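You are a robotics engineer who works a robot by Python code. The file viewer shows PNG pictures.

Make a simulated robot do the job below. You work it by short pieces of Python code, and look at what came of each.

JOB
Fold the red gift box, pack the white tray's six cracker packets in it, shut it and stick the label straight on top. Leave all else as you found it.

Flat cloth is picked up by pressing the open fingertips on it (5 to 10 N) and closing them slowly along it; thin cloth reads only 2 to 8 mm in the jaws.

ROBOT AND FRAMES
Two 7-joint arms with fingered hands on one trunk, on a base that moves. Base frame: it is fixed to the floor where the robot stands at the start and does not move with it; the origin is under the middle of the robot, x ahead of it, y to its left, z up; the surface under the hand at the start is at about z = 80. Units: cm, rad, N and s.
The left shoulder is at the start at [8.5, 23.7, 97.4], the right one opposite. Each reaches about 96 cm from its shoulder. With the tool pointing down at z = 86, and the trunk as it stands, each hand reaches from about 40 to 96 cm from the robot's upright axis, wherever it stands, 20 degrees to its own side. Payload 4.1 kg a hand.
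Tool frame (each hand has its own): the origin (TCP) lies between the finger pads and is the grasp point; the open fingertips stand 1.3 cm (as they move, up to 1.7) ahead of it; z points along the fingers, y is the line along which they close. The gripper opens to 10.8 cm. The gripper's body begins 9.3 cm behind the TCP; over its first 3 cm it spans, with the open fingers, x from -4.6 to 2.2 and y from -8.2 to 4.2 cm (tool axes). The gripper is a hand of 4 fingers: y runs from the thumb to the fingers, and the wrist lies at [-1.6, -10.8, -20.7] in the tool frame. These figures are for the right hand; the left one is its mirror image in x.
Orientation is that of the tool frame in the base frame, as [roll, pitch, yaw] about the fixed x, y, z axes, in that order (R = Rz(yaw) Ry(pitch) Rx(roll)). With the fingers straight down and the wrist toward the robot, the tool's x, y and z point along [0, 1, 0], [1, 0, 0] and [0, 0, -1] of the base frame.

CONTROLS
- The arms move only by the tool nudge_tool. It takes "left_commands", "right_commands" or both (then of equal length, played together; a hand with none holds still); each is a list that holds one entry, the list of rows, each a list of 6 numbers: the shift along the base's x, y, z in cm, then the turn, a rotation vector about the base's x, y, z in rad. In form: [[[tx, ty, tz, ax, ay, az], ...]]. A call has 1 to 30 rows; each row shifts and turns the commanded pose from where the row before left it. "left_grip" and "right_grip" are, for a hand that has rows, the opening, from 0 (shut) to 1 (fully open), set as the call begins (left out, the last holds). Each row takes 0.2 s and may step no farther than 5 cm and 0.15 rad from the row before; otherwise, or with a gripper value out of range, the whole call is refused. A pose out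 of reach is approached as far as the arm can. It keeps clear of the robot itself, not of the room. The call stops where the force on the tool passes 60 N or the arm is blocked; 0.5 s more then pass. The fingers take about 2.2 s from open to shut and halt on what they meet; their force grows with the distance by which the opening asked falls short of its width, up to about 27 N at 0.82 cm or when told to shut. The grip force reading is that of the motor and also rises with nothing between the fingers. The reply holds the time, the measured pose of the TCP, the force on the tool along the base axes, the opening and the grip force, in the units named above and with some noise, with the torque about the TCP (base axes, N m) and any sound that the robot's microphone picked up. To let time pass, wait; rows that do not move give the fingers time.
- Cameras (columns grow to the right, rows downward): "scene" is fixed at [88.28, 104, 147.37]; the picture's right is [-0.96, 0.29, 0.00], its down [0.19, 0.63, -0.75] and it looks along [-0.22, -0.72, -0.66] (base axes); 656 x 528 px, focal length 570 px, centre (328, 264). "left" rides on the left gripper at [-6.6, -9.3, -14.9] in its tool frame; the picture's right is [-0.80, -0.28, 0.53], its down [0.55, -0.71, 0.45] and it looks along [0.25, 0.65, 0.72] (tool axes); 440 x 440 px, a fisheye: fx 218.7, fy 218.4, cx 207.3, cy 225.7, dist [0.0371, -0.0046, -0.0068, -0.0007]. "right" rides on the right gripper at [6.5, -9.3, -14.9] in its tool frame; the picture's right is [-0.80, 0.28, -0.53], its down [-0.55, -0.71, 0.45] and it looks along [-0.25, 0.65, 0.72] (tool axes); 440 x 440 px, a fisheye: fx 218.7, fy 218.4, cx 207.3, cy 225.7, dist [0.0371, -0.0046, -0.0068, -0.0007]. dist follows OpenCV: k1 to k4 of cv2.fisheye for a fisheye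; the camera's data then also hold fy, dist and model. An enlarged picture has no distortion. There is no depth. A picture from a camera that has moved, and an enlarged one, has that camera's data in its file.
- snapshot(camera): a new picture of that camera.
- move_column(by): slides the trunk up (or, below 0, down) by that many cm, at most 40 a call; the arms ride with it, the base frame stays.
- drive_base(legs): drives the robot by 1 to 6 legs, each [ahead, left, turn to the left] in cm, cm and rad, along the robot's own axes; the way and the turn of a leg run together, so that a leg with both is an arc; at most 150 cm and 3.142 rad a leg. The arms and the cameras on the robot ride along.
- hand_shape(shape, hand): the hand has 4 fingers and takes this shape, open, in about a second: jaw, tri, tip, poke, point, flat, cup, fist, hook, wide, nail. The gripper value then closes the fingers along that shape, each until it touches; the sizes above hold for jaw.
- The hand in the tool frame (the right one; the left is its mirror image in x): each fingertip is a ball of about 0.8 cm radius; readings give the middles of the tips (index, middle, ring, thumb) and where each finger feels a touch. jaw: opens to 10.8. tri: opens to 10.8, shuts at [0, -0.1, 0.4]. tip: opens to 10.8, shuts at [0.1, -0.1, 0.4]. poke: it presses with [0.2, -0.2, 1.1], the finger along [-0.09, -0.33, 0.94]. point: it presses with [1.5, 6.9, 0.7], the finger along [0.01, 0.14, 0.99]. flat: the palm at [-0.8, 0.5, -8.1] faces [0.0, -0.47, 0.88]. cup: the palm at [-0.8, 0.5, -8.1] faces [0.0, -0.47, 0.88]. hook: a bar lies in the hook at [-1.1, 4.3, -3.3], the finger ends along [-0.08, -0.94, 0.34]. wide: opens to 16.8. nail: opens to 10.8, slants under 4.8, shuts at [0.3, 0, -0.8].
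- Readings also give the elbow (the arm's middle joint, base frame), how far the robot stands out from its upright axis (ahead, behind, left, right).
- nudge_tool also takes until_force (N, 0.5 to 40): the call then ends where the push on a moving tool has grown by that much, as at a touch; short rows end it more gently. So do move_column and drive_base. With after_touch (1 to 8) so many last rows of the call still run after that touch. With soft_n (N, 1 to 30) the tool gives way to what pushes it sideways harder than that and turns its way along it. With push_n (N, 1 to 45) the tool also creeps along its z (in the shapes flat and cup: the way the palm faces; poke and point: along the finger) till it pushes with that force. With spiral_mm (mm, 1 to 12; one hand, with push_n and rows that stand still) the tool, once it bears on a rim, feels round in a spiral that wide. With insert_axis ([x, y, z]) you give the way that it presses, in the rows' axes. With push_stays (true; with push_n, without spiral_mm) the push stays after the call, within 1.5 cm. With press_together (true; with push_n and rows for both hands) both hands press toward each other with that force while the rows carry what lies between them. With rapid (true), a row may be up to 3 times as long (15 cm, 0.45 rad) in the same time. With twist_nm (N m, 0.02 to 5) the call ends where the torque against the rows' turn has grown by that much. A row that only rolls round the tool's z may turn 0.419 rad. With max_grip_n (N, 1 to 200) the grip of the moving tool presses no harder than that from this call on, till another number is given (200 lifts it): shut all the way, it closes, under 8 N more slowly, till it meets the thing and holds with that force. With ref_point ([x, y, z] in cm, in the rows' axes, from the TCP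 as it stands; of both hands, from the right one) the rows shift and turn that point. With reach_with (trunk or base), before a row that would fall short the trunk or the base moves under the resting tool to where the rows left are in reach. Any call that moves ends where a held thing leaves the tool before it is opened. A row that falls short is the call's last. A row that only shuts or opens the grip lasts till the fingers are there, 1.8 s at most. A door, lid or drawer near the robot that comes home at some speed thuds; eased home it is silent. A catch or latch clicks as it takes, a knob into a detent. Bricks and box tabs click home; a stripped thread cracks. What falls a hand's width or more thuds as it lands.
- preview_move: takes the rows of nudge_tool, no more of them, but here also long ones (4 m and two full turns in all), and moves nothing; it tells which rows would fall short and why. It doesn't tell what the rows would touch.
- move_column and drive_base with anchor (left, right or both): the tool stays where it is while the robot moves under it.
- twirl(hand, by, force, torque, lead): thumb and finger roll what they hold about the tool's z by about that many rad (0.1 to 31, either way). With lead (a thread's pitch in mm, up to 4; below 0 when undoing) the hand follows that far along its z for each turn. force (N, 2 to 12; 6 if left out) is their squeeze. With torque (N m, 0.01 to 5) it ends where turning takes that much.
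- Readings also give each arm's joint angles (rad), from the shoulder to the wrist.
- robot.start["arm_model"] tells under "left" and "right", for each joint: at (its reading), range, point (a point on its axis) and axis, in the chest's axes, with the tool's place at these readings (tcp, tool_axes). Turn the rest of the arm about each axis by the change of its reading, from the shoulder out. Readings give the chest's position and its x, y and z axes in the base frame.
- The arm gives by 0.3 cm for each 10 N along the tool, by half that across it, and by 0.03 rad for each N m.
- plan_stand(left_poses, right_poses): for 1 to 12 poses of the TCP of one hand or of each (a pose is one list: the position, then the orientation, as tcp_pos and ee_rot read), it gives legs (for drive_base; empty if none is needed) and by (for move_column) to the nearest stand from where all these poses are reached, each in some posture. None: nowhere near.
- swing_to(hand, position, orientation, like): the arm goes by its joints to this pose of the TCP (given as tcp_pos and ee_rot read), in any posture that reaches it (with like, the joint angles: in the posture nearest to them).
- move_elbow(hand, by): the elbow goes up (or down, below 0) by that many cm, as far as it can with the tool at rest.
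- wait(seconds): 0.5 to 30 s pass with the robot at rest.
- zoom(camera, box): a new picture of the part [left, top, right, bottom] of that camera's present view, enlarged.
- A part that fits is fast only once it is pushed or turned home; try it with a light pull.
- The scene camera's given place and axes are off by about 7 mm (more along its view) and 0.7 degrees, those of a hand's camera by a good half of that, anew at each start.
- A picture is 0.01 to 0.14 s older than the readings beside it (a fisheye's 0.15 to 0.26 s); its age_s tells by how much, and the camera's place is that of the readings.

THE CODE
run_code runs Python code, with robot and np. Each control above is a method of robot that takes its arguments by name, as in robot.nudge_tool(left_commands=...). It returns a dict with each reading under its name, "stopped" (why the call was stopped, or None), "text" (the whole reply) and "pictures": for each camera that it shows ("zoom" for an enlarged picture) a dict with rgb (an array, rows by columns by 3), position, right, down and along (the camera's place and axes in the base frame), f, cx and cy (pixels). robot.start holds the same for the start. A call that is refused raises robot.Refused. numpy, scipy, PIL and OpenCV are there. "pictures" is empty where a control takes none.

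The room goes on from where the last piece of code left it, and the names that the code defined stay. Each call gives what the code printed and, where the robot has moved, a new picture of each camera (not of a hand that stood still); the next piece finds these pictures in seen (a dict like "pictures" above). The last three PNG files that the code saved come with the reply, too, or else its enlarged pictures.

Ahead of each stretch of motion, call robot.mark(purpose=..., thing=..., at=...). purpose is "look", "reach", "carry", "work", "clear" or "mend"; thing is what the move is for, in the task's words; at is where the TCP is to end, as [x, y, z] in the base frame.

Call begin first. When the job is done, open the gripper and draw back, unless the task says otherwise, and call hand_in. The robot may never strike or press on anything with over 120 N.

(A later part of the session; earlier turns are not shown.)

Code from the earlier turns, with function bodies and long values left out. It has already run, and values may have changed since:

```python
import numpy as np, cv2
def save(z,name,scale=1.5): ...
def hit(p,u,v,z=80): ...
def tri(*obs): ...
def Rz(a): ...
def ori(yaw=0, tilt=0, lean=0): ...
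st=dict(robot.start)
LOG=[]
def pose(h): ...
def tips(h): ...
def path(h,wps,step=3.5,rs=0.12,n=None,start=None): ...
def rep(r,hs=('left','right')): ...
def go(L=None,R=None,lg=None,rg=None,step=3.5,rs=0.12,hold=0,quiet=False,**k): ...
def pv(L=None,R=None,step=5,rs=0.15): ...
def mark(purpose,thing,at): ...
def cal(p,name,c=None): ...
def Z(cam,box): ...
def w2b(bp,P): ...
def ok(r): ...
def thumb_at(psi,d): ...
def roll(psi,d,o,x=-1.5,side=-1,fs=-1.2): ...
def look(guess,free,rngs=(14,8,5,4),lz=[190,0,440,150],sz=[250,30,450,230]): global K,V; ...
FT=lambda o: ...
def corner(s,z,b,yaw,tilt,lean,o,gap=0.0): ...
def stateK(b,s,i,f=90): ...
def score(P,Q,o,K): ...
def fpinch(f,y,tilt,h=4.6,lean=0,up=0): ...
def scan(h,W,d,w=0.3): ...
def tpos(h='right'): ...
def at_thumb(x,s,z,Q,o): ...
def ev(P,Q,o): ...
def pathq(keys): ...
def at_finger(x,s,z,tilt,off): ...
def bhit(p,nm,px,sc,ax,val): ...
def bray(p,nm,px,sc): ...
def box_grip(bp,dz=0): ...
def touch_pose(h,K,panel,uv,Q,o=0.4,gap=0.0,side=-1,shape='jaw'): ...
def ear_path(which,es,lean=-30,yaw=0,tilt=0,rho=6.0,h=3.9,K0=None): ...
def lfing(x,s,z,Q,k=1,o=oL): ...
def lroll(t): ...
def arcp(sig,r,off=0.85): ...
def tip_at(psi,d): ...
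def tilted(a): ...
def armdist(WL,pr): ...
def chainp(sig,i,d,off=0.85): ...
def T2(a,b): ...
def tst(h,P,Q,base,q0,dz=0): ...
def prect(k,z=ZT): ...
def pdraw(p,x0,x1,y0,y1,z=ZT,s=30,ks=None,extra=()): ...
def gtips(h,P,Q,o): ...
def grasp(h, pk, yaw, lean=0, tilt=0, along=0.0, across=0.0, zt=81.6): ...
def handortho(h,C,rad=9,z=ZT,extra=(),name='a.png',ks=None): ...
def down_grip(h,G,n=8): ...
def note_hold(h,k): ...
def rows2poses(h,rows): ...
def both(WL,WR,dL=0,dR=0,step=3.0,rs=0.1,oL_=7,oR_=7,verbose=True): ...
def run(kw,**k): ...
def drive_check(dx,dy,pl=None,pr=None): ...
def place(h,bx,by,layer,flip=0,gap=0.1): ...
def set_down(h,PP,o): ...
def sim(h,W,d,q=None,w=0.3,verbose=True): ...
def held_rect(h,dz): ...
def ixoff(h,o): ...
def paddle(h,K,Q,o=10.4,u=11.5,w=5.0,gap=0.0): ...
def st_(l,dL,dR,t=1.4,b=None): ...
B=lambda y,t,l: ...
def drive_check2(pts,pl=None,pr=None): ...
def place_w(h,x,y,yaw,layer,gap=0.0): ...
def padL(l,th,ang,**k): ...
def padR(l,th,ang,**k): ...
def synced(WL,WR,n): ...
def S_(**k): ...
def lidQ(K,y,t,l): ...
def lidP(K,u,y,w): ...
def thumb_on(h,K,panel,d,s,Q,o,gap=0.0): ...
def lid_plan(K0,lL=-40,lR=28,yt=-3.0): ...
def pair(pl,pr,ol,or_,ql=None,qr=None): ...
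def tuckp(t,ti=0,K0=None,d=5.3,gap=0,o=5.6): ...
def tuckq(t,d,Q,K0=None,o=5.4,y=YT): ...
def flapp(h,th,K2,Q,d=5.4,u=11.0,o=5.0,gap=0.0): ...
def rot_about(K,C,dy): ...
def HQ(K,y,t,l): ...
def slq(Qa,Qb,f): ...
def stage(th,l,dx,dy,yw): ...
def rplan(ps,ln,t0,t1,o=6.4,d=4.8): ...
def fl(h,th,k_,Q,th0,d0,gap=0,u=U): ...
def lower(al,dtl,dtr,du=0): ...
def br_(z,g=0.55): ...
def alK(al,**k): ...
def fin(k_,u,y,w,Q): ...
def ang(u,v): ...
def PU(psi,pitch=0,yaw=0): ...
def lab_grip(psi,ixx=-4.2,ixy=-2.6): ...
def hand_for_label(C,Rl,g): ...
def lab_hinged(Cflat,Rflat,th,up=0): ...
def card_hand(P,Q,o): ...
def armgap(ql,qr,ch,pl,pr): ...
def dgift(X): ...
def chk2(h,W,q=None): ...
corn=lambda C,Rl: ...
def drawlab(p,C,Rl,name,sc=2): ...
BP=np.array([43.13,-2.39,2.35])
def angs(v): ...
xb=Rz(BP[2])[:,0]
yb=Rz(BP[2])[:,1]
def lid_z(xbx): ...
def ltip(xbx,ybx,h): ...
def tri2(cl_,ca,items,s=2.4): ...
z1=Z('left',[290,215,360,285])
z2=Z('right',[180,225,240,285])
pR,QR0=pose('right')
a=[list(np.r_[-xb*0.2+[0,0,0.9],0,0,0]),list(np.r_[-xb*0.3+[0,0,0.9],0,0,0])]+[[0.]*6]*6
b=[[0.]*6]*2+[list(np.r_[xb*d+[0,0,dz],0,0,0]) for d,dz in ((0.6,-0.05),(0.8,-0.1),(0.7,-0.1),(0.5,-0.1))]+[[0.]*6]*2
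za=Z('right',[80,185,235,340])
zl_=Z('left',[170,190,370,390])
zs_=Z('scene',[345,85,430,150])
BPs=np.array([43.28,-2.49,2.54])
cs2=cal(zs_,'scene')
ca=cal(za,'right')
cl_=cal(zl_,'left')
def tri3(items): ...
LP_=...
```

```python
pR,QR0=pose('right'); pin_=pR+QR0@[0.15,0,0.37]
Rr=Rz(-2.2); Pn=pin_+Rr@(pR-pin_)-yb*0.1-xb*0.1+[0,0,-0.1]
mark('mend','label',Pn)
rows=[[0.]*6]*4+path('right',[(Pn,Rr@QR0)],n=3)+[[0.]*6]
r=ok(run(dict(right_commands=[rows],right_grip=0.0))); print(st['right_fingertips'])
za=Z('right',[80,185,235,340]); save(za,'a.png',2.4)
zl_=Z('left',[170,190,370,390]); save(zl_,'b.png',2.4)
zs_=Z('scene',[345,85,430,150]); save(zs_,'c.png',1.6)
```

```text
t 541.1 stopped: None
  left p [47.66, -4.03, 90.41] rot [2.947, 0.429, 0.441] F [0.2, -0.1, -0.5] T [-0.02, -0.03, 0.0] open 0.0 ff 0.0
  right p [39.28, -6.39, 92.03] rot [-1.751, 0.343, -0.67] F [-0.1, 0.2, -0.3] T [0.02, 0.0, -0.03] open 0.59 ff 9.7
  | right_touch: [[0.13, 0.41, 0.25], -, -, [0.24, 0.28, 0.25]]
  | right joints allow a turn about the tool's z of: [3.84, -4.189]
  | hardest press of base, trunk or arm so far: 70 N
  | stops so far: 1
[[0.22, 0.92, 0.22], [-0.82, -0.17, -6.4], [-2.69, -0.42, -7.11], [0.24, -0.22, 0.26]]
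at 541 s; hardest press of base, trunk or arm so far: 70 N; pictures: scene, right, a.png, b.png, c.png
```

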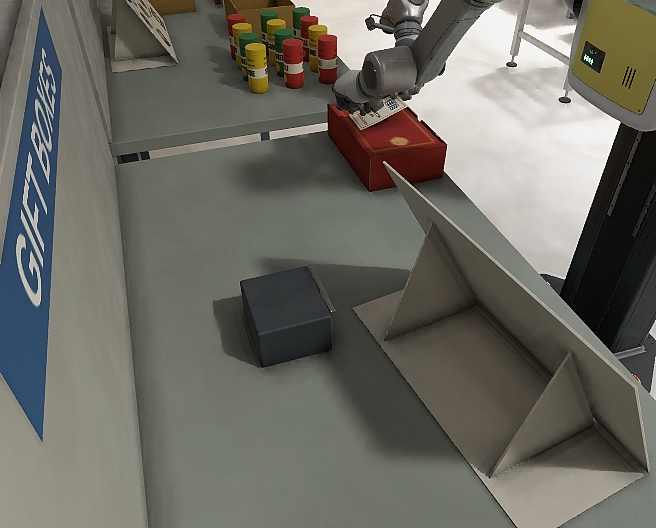

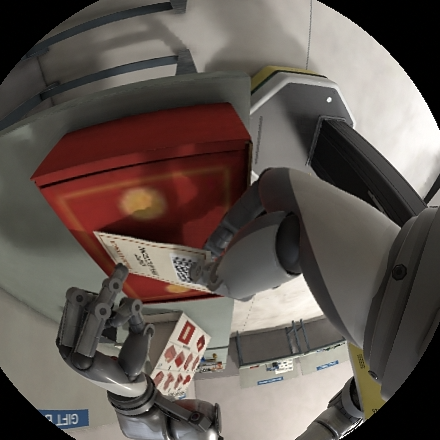

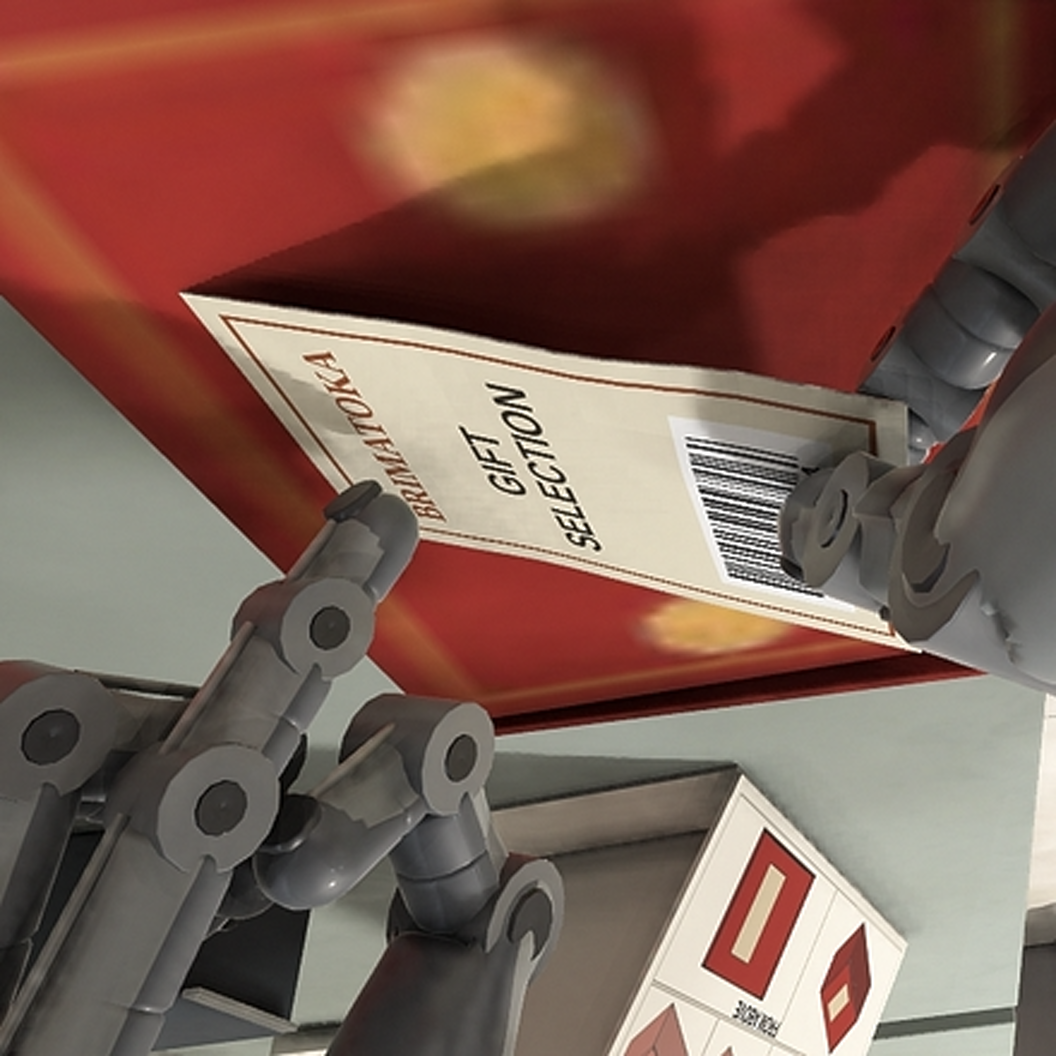

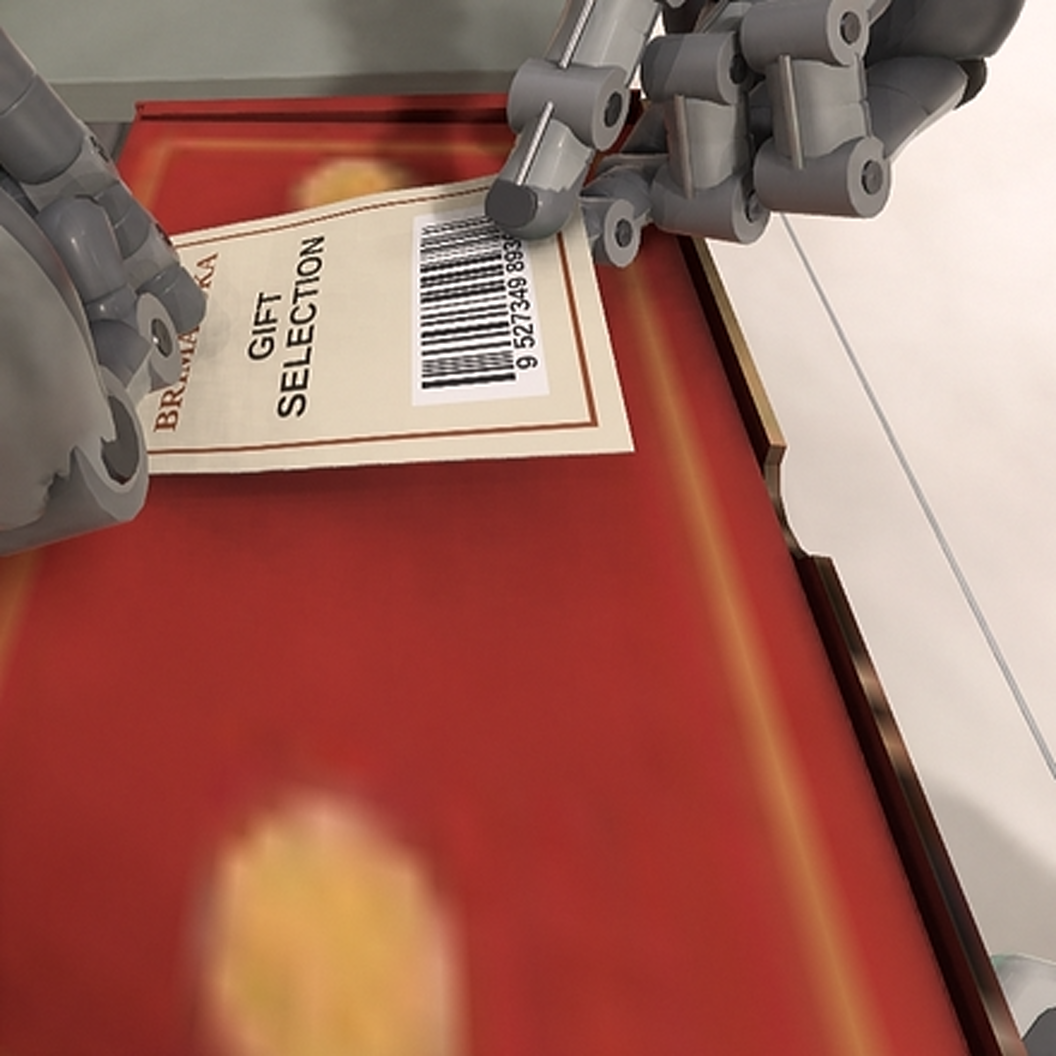

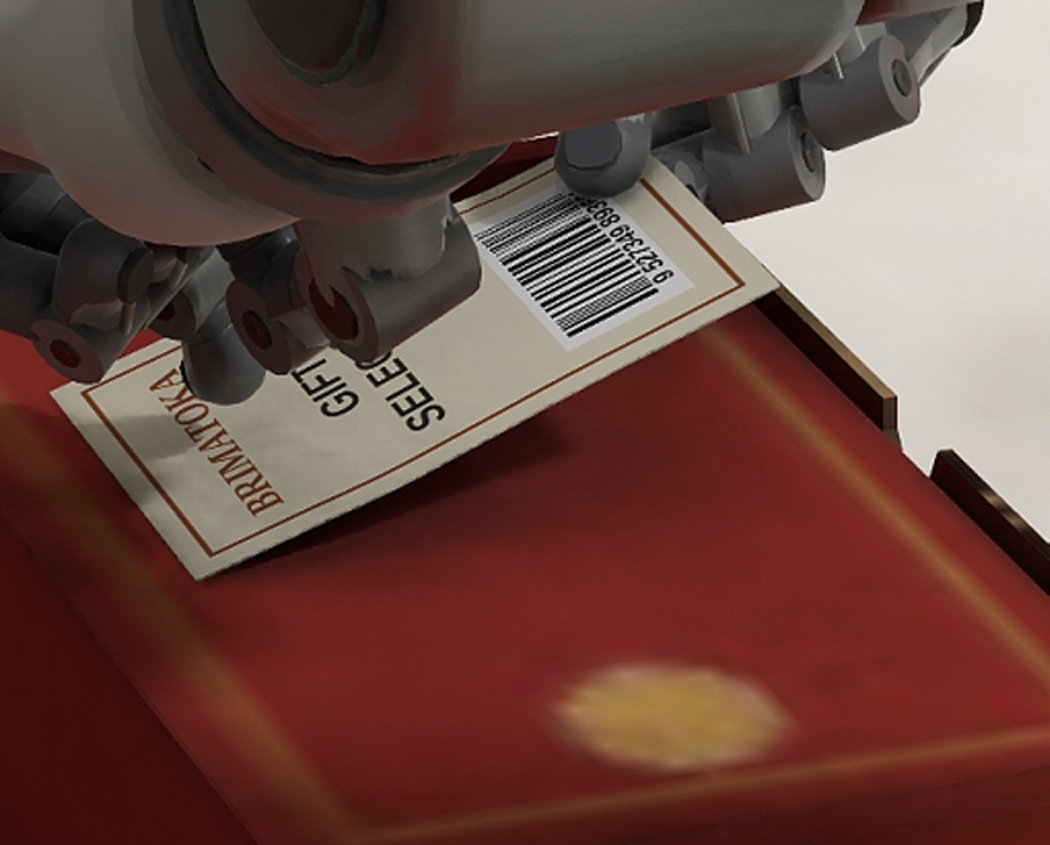

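```python
cs2=cal(zs_,'scene'); ca=cal(za,'right'); cl_=cal(zl_,'left')
LP_=tri3((('farR',(49,392),(179,293),None),('bfR',(81,393),(221,314),None),('nearL',(779,288),(919,652),(635,451)),('bnL',(746,285),(892,635),(599,425)),('bcR',None,(666,417),(413,217)),('bcL',(569,351),None,(412,406))))
for nm,(u,v),z in (('farL',(196,580),88.15),('farR',(49,392),88.15),('bfL',(211,555),88.27),('bfR',(81,393),88.27)): print(nm,w2b(BPs,hit(cs2,u/1.6,v/1.6,z))[0].round(2))
```

```text
farR [ 5.98 -5.98  7.85] [0.08, 0.08]
bfR [ 5.54 -5.5   7.98] [0.07, 0.07]
nearL [-4.62  1.76 11.84] [0.17, 0.09, 0.14]
bnL [-4.21  1.26 11.7 ] [0.15, 0.08, 0.13]
bcR [-1.37 -4.8  10.52] [0.01, 0.01]
bcL [-1.33  0.35 10.39] [0.08, 0.08]
farL [6.04 1.62 7.85]
farR [ 5.91 -5.92  7.85]
bfL [5.55 1.07 7.97]
bfR [ 5.47 -5.47  7.97]
at 541 s; hardest press of base, trunk or arm so far: 70 N; pictures: none, as the robot has not moved
```

```python
a=[[0.]*6]*1+[[0,0,dz,0,0,0] for dz in (-0.7,-0.6,-0.4,-0.35)]+[[0.]*6]*4
b=[list(np.r_[-xb*0.1-yb*0.08+[0,0,0.08],0,0,0.008])]+[[0.]*6]*8
mark('work','label',pose('left')[0]+[0,0,-1.6])
r=ok(run(dict(left_commands=[a],right_commands=[b],right_grip=1.5/10.8))); print(w2b(BP,tips('left')[0]),w2b(BP,tips('right')[0]))
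za=Z('right',[80,185,235,340]); save(za,'a.png',2.4)
zl_=Z('left',[170,190,370,390]); save(zl_,'b.png',2.4)
zs_=Z('scene',[345,85,430,150]); save(zs_,'c.png',1.6)
```

```text
t 543.4 stopped: None
  left p [47.77, -4.02, 89.04] rot [2.939, 0.431, 0.439] F [-1.4, -1.4, 12.8] T [-0.08, 0.02, 0.01] open 0.0 ff 0.1
  right p [39.05, -6.54, 92.2] rot [-1.747, 0.334, -0.665] F [-0.3, 0.0, 0.8] T [0.03, 0.0, 0.0] open 1.46 ff 0.2
  | left_mean force: [-1.79, -0.68, 13.04]
  | left_touch: [[0.3, 0.11, 1.0], -, -, -]
  | right_mean force: [0.25, 0.16, -0.44]
  | left joints allow a turn about the tool's z of: [0.0, -0.349]
  | right joints allow a turn about the tool's z of: [3.84, -0.524]
  | hardest press of base, trunk or arm so far: 70 N
  | stops so far: 1
[[ 4.27 -2.02  8.61]] [[-4.62 -3.55 10.37]]
at 544 s; hardest press of base, trunk or arm so far: 70 N; pictures: scene, right, left, a.png, b.png, c.png
```

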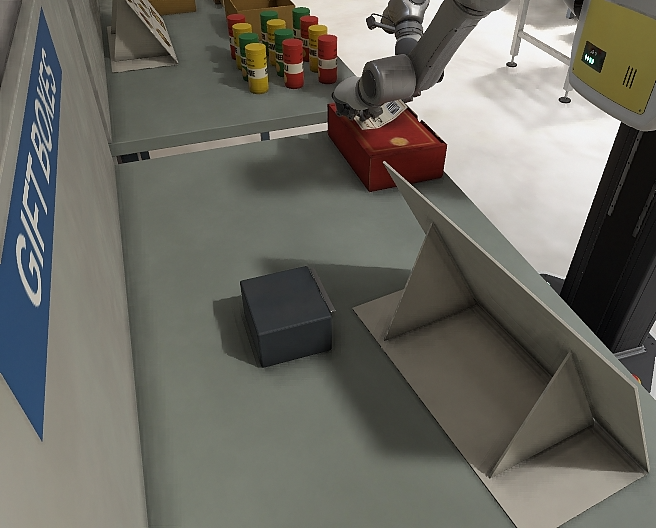

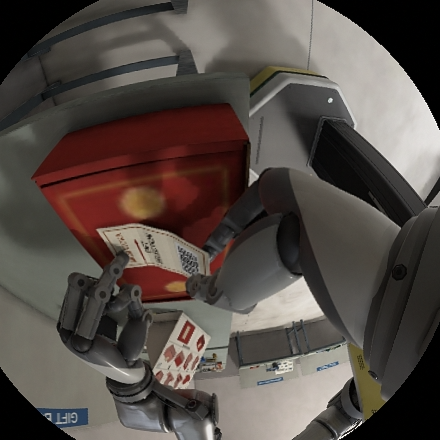

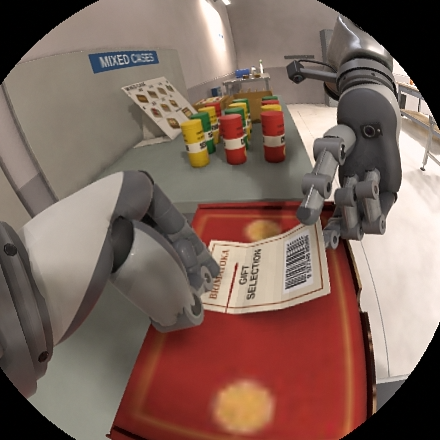

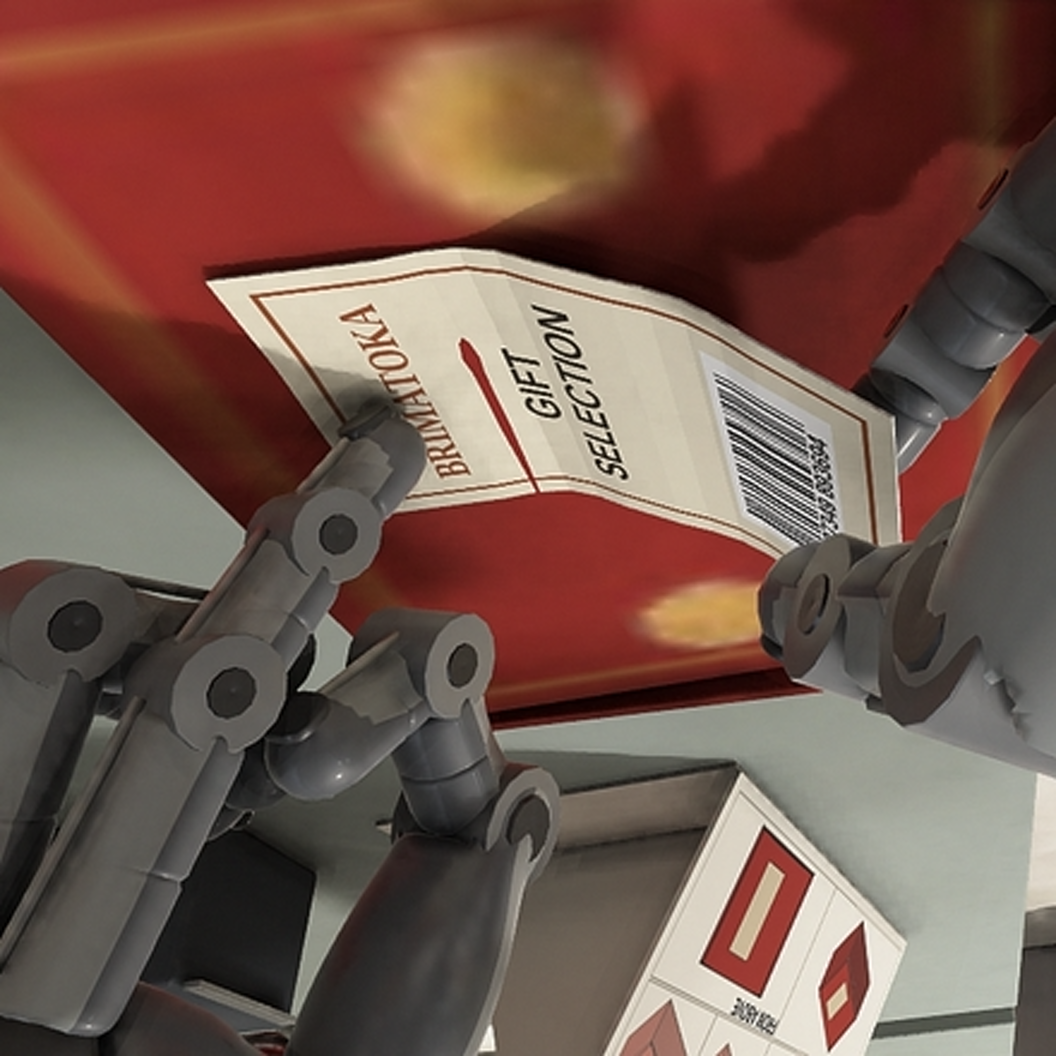

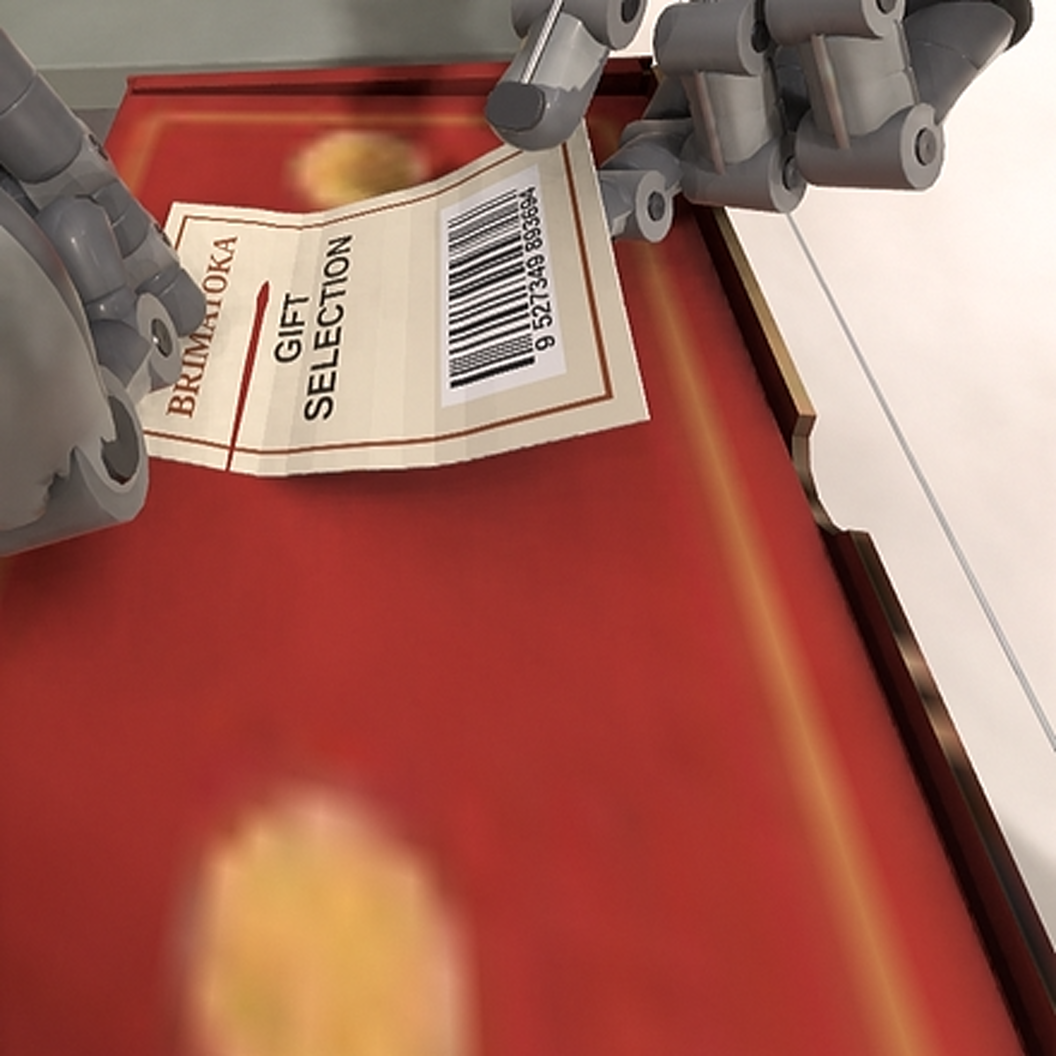

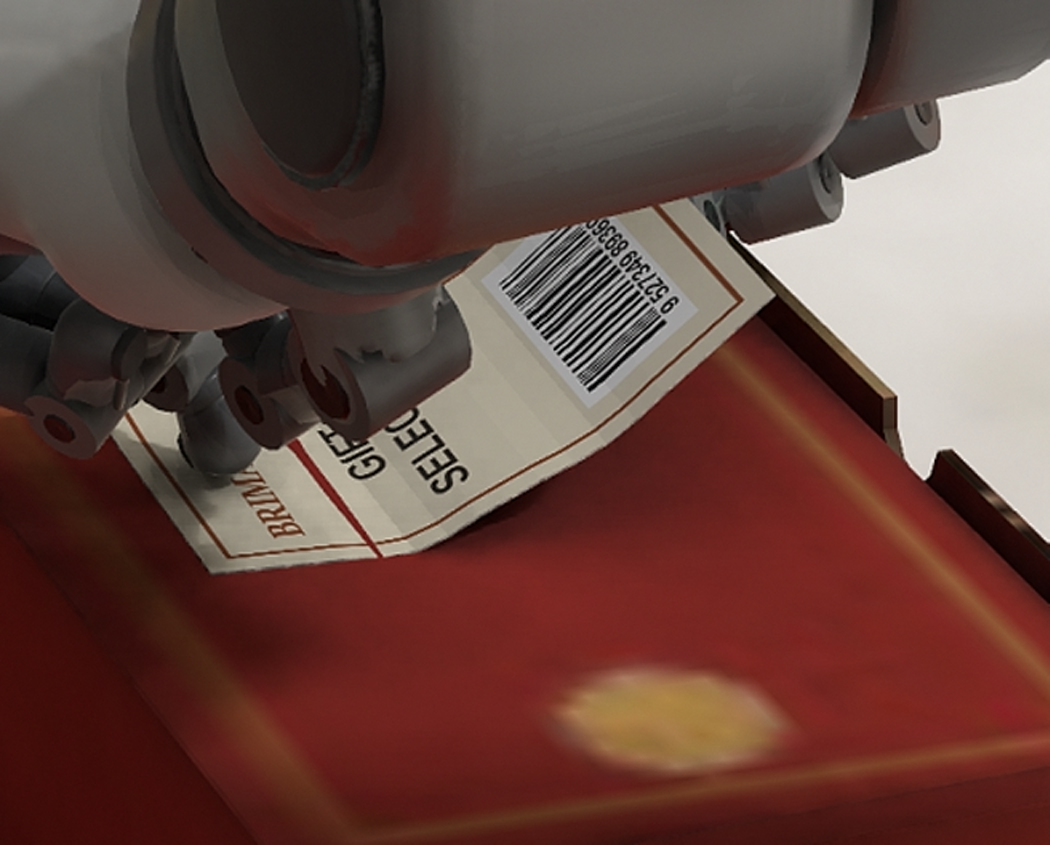

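```python
b=[list(np.r_[-xb*d+[0,0,dz],0,0,0]) for d,dz in ((0.5,0.0),(0.8,0.1),(1.0,0.25))]+[[0.]*6]*2
mark('clear','label',pose('right')[0]-xb*2.3)
r=ok(run(dict(right_commands=[b]))); print(w2b(BP,tips('left')[0]),w2b(BP,tips('right')[0]))
za=Z('right',[70,175,235,340]); save(za,'a.png',2.4)
zl_=Z('left',[170,190,370,390]); save(zl_,'b.png',2.4)
zs_=Z('scene',[345,85,430,150]); save(zs_,'c.png',1.6)
```

```text
t 545.0 stopped: None
  left p [47.9, -4.11, 88.81] rot [2.944, 0.43, 0.441] F [1.2, -2.8, 8.1] T [0.05, 0.02, 0.0] open 0.0 ff 0.1
  right p [36.94, -6.55, 92.43] rot [-1.748, 0.336, -0.664] F [-0.4, 0.3, -0.4] T [0.01, -0.01, 0.02] open 1.45 ff 0.1
  | left_mean force: [1.21, -3.34, 10.07]
  | left_touch: [[0.18, -0.9, 0.64], -, -, -]
  | right_mean force: [0.15, 0.32, 0.01]
  | right joints allow a turn about the tool's z of: [3.665, -0.349]
  | hardest press of base, trunk or arm so far: 70 N
  | stops so far: 1
[[ 3.98 -1.18  8.66]] [[-6.62 -3.64 10.63]]
at 545 s; hardest press of base, trunk or arm so far: 70 N; pictures: scene, right, a.png, b.png, c.png
```

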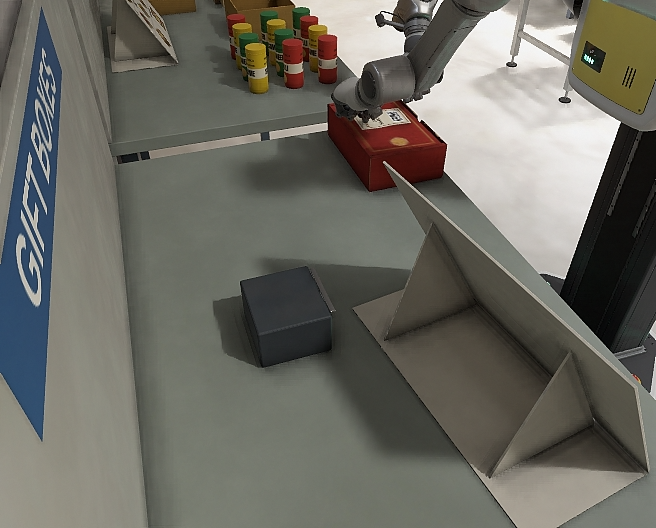

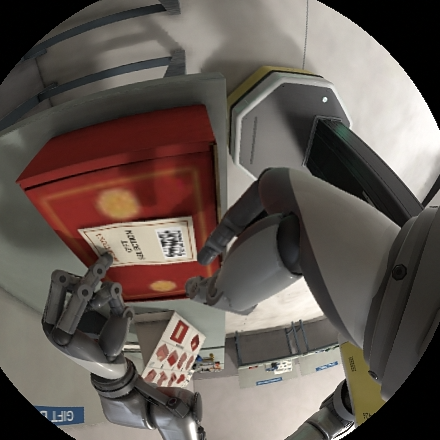

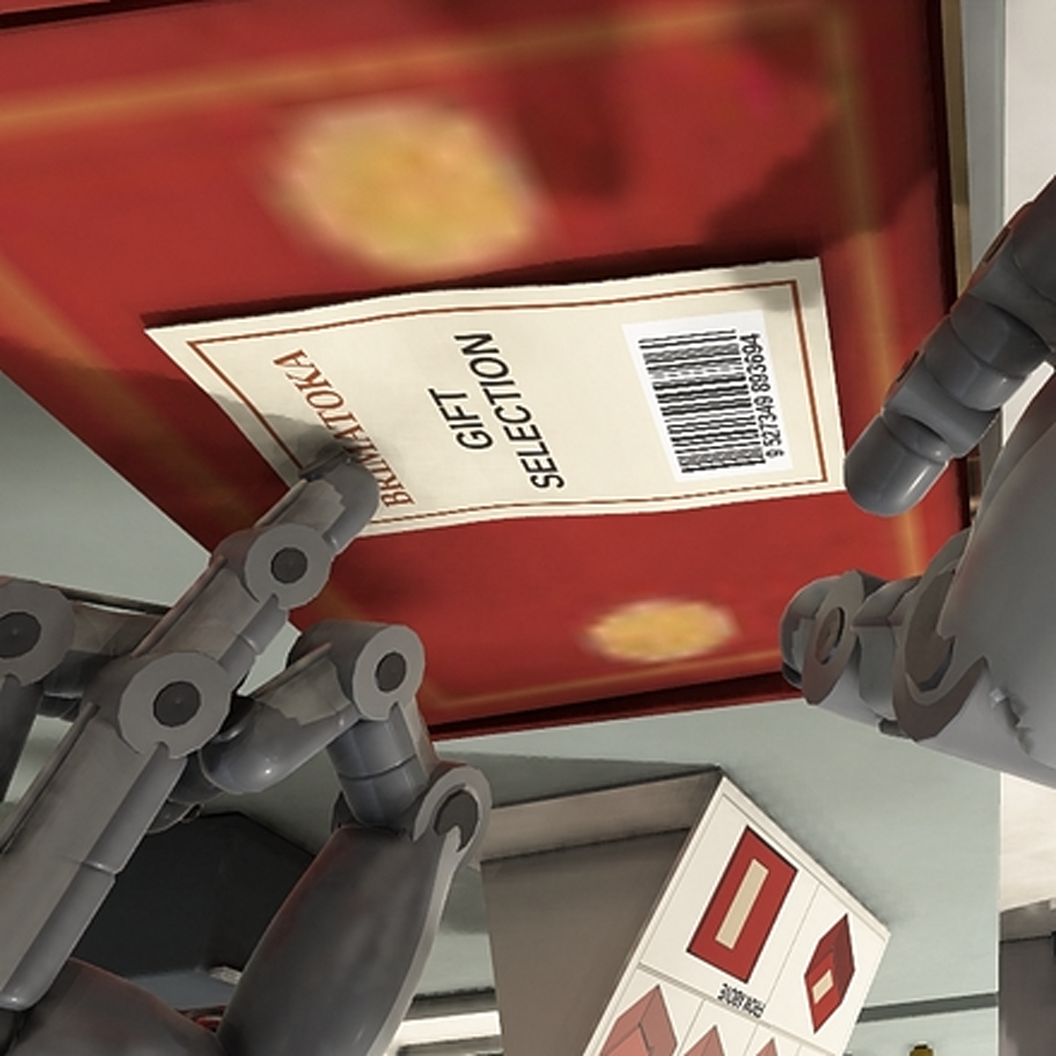

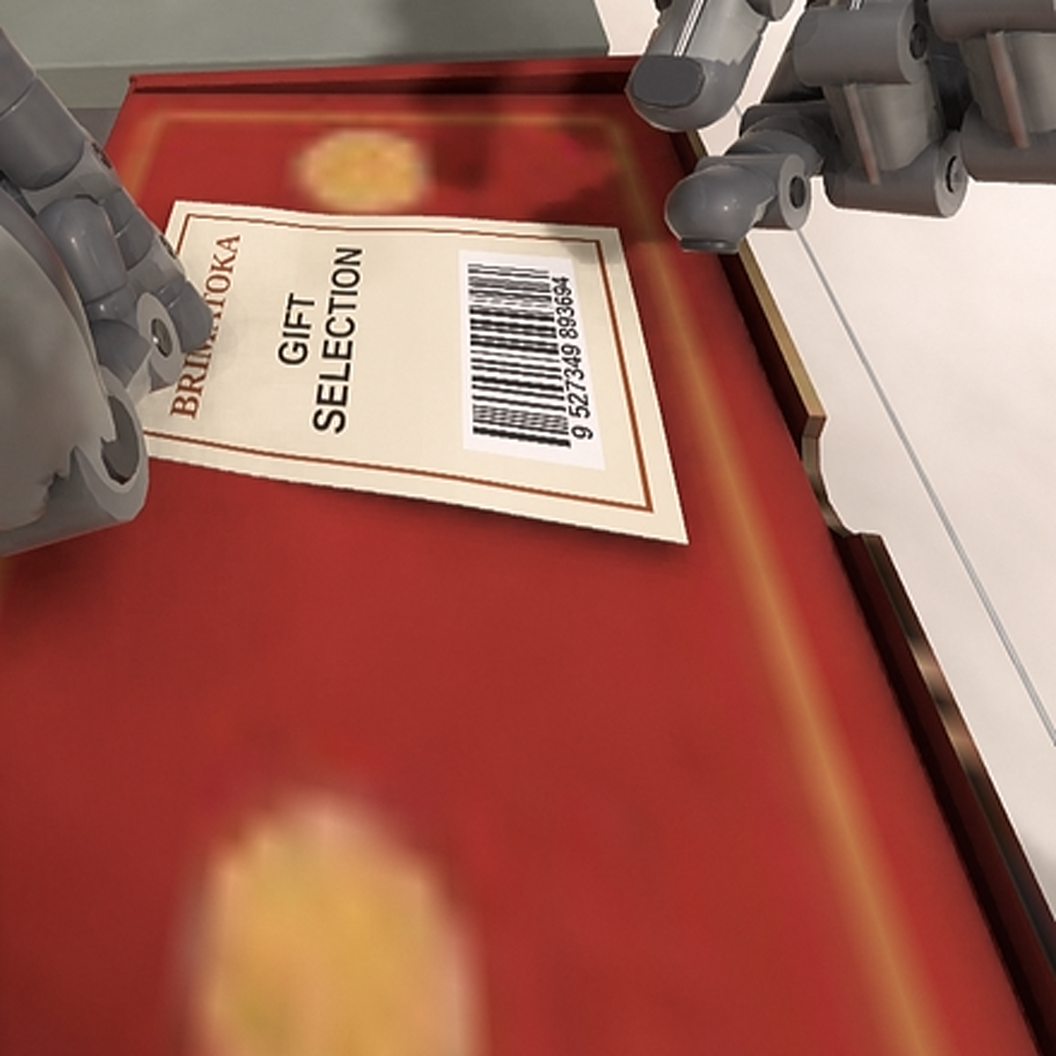

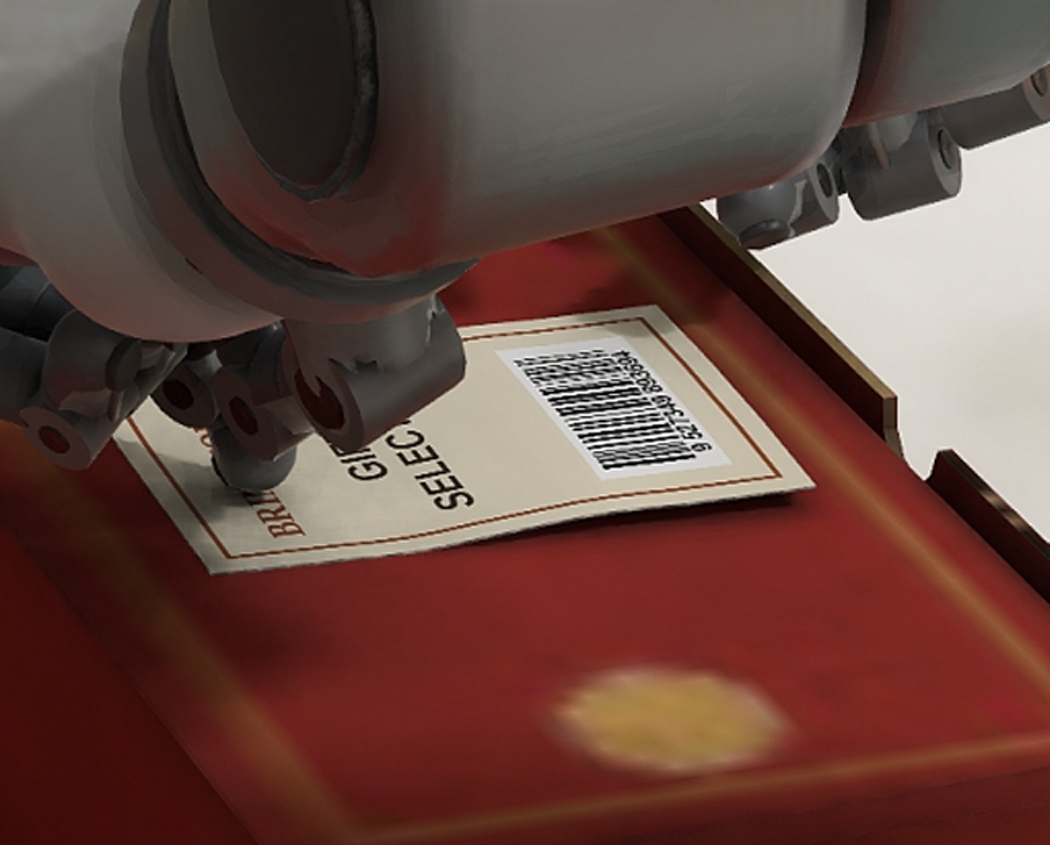

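```python
cs2=cal(zs_,'scene'); ca=cal(za,'right'); cl_=cal(zl_,'left')
LP_=tri3((('farR',None,(145,329),(177,201)),('bfR',None,(187,343),(186,214)),('nearR',(655,305),(818,259),(618,228)),('nearL',(816,488),None,(689,545)),('bnR',(641,318),(796,280),(601,240)),('bnL',(781,475),(829,481),(653,512)),('bcR',(497,350),(623,324),(458,251)),('bcL',(600,479),(676,481),(464,449))))
for nm,(u,v),z in (('farL',(211,574),88.13),('bfL',(225,558),88.13)): print(nm,w2b(BPs,hit(cs2,u/1.6,v/1.6,z))[0].round(2))
print([lid_z(x)-80.3 for x in (5.7,0,-5.7)],st['left_fingertips'])
```

```text
farR [ 5.33 -6.3   8.  ] [0.07, 0.07]
bfR [ 4.94 -5.79  7.98] [0.05, 0.05]
nearR [-6.02 -5.75  7.75] [0.05, 0.02, 0.04]
nearL [-5.76  1.75  7.65] [0.05, 0.05]
bnR [-5.55 -5.31  7.78] [0.05, 0.02, 0.05]
bnL [-5.27  1.34  7.83] [0.04, 0.03, 0.06]
bcR [-2.34 -4.75  7.87] [0.08, 0.03, 0.05]
bcL [-2.09  0.53  7.89] [0.04, 0.03, 0.03]
farL [5.7  1.47 7.83]
bfL [5.25 1.01 7.83]
[7.730000000000004, 7.5704000000000065, 7.410800000000009] [[-0.4, -0.94, -0.17], [0.8, -0.39, -4.96], [2.73, -0.84, -5.98], [-0.6, -0.33, -4.41]]
at 545 s; hardest press of base, trunk or arm so far: 70 N; pictures: none, as the robot has not moved
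```

```python
pR,QR0=pose('right')
WRo=[(pR+[-1.5,-1.5,2.5],QR0),(pR+[-2,-7,8],QR0),(np.array([36,-18,104.]),QR0)]
chk2('right',WRo); r=pv(R=WRo)
mark('clear','label',WRo[-1][0])
r=ok(go(R=WRo,rg=0.45,step=3.0)); rep(r,['left'])
```

```text
[35.4 -8.  94.9] err 0.0 [ 0.14  1.89 -0.76  2.3  -0.57  0.44 -1.07] elb [  3. -43. 125.] gift 6.5 {'tubes': 18.4, 'table': 12.7, 'card': 55.6}
[ 34.9 -13.6 100.4] err 0.0 [ 0.41  2.15 -1.08  2.3  -0.18  0.6  -1.46] elb [ -0. -39. 134.] gift 12.1 {'tubes': 21.3, 'table': 18.3, 'card': 62.3}
[ 36. -18. 104.] err 0.0 [ 0.45  2.22 -1.08  2.18 -0.12  0.79 -1.49] elb [ -2. -38. 135.] gift 16.4 {'tubes': 21.9, 'table': 21.7, 'card': 67.0}
every row is in reach
right fingertips at the last pose, as now bent (base frame): [[35.6, -17.7, 102.5], [32.5, -21.7, 105.6], [30.8, -21.4, 106.7], [36.6, -17.9, 105.5]]
t 546.7 stopped: None
  right p [35.89, -18.09, 103.94] rot [-1.754, 0.339, -0.665] F [-0.7, 0.3, 0.2] T [-0.03, 0.01, 0.0] open 4.54 ff 0.0
  | left_touch: [[0.14, -0.91, 0.65], -, -, -]
  | right joints allow a turn about the tool's z of: [3.665, -1.396]
  | hardest press of base, trunk or arm so far: 70 N
  | stops so far: 1
t 546.7 stopped: None
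  left p [47.8, -4.02, 88.8] rot [2.948, 0.431, 0.442] F [-1.6, 0.3, 7.3] T [0.02, 0.03, -0.01] open 0.0 ff 0.0
  | left_touch: [[0.14, -0.91, 0.65], -, -, -]
  | right joints allow a turn about the tool's z of: [3.665, -1.396]
  | hardest press of base, trunk or arm so far: 70 N
  | stops so far: 1
at 547 s; hardest press of base, trunk or arm so far: 70 N; pictures: scene, right
```

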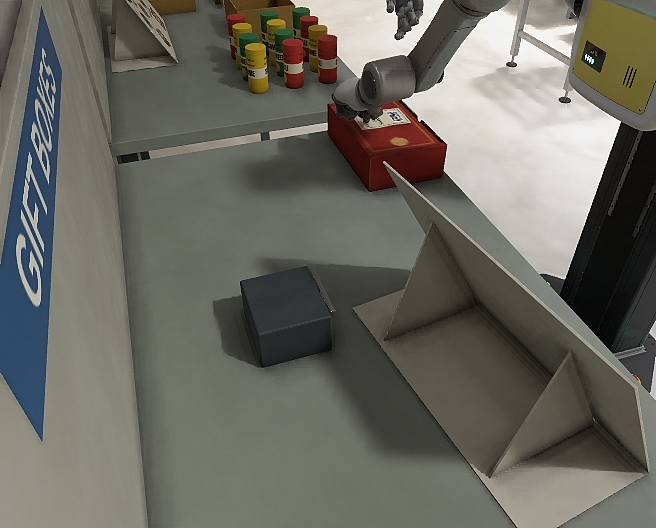

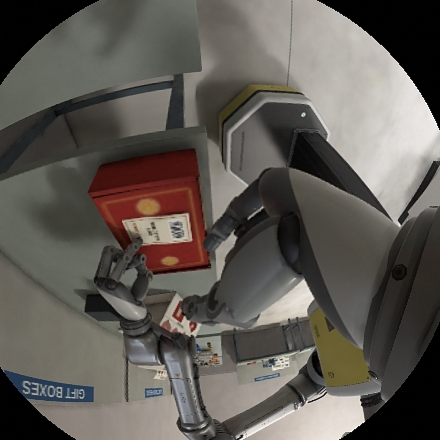

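```python
pL,QL0=pose('left'); Qn=ori(-60,19,-25); tip0=np.array(tips('left')[0]); off=np.array([-0.35,-0.6,0.0])
W=[]
for f in np.linspace(0,1,13)[1:]:
    Q=slq(QL0,Qn,min(1,f*2)); X=(pL+QL0@off)-xb*8.8*f-yb*0.7*min(1,f*3)+[0,0,-0.22*f]; W.append((X-Q@off,Q))
chk2('left',W[3::4]); rows=[]; s_=(pL,QL0)
for w in W: rows+=path('left',[w],n=1,start=s_); s_=w
mark('work','label',W[-1][0])
r=ok(run(dict(left_commands=[[[0.]*6]+rows+[[0.]*6]*2]),push_n=10)); print(w2b(BP,tips('left')[0]),st['left_fingertips'][0],st['left_elbow'])
za=Z('right',[110,185,210,285]); save(za,'a.png',2.4)
zs_=Z('scene',[345,85,430,150]); save(zs_,'c.png',1.6)
```

```text
[44.9 -4.8 88.8] err 0.0 [ 2.05  0.22 -2.2   1.82  2.25  0.46  0.33] elb [ 37.  31. 131.] gift 5.5 {'tubes': 41.4, 'table': 13.8, 'card': 23.0}
[42.  -5.  88.8] err 0.0 [ 2.09  0.18 -2.22  1.91  2.37  0.6   0.23] elb [ 36.  29. 132.] gift 5.2 {'tubes': 41.6, 'table': 13.5, 'card': 23.2}
[39.  -5.1 88.7] err 0.0 [ 2.13  0.15 -2.21  1.98  2.46  0.67  0.18] elb [ 35.  28. 133.] gift 5.1 {'tubes': 41.5, 'table': 13.4, 'card': 24.3}
t 550.1 stopped: None
  left p [39.09, -5.13, 88.64] rot [2.782, 0.408, 0.379] F [1.8, -0.1, 7.1] T [-0.02, 0.03, -0.03] open 0.0 ff 0.0
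  right p [35.88, -18.11, 103.95] rot [-1.751, 0.338, -0.661] F [0.4, 0.9, 0.0] T [-0.01, -0.07, 0.05] open 4.54 ff 0.2
  | left_mean force: [1.76, 0.51, 6.16]
  | left_touch: [[0.19, -0.81, 0.7], -, -, -]
  | right_mean force: [0.04, 0.1, 0.35]
  | left joints allow a turn about the tool's z of: [2.443, -0.175]
  | hardest press of base, trunk or arm so far: 70 N
  | stops so far: 1
[[-4.81 -2.03  8.2 ]] [-0.35, -0.79, 0.03] [35.0, 27.8, 133.4]
at 550 s; hardest press of base, trunk or arm so far: 70 N; pictures: scene, left, a.png, c.png
```

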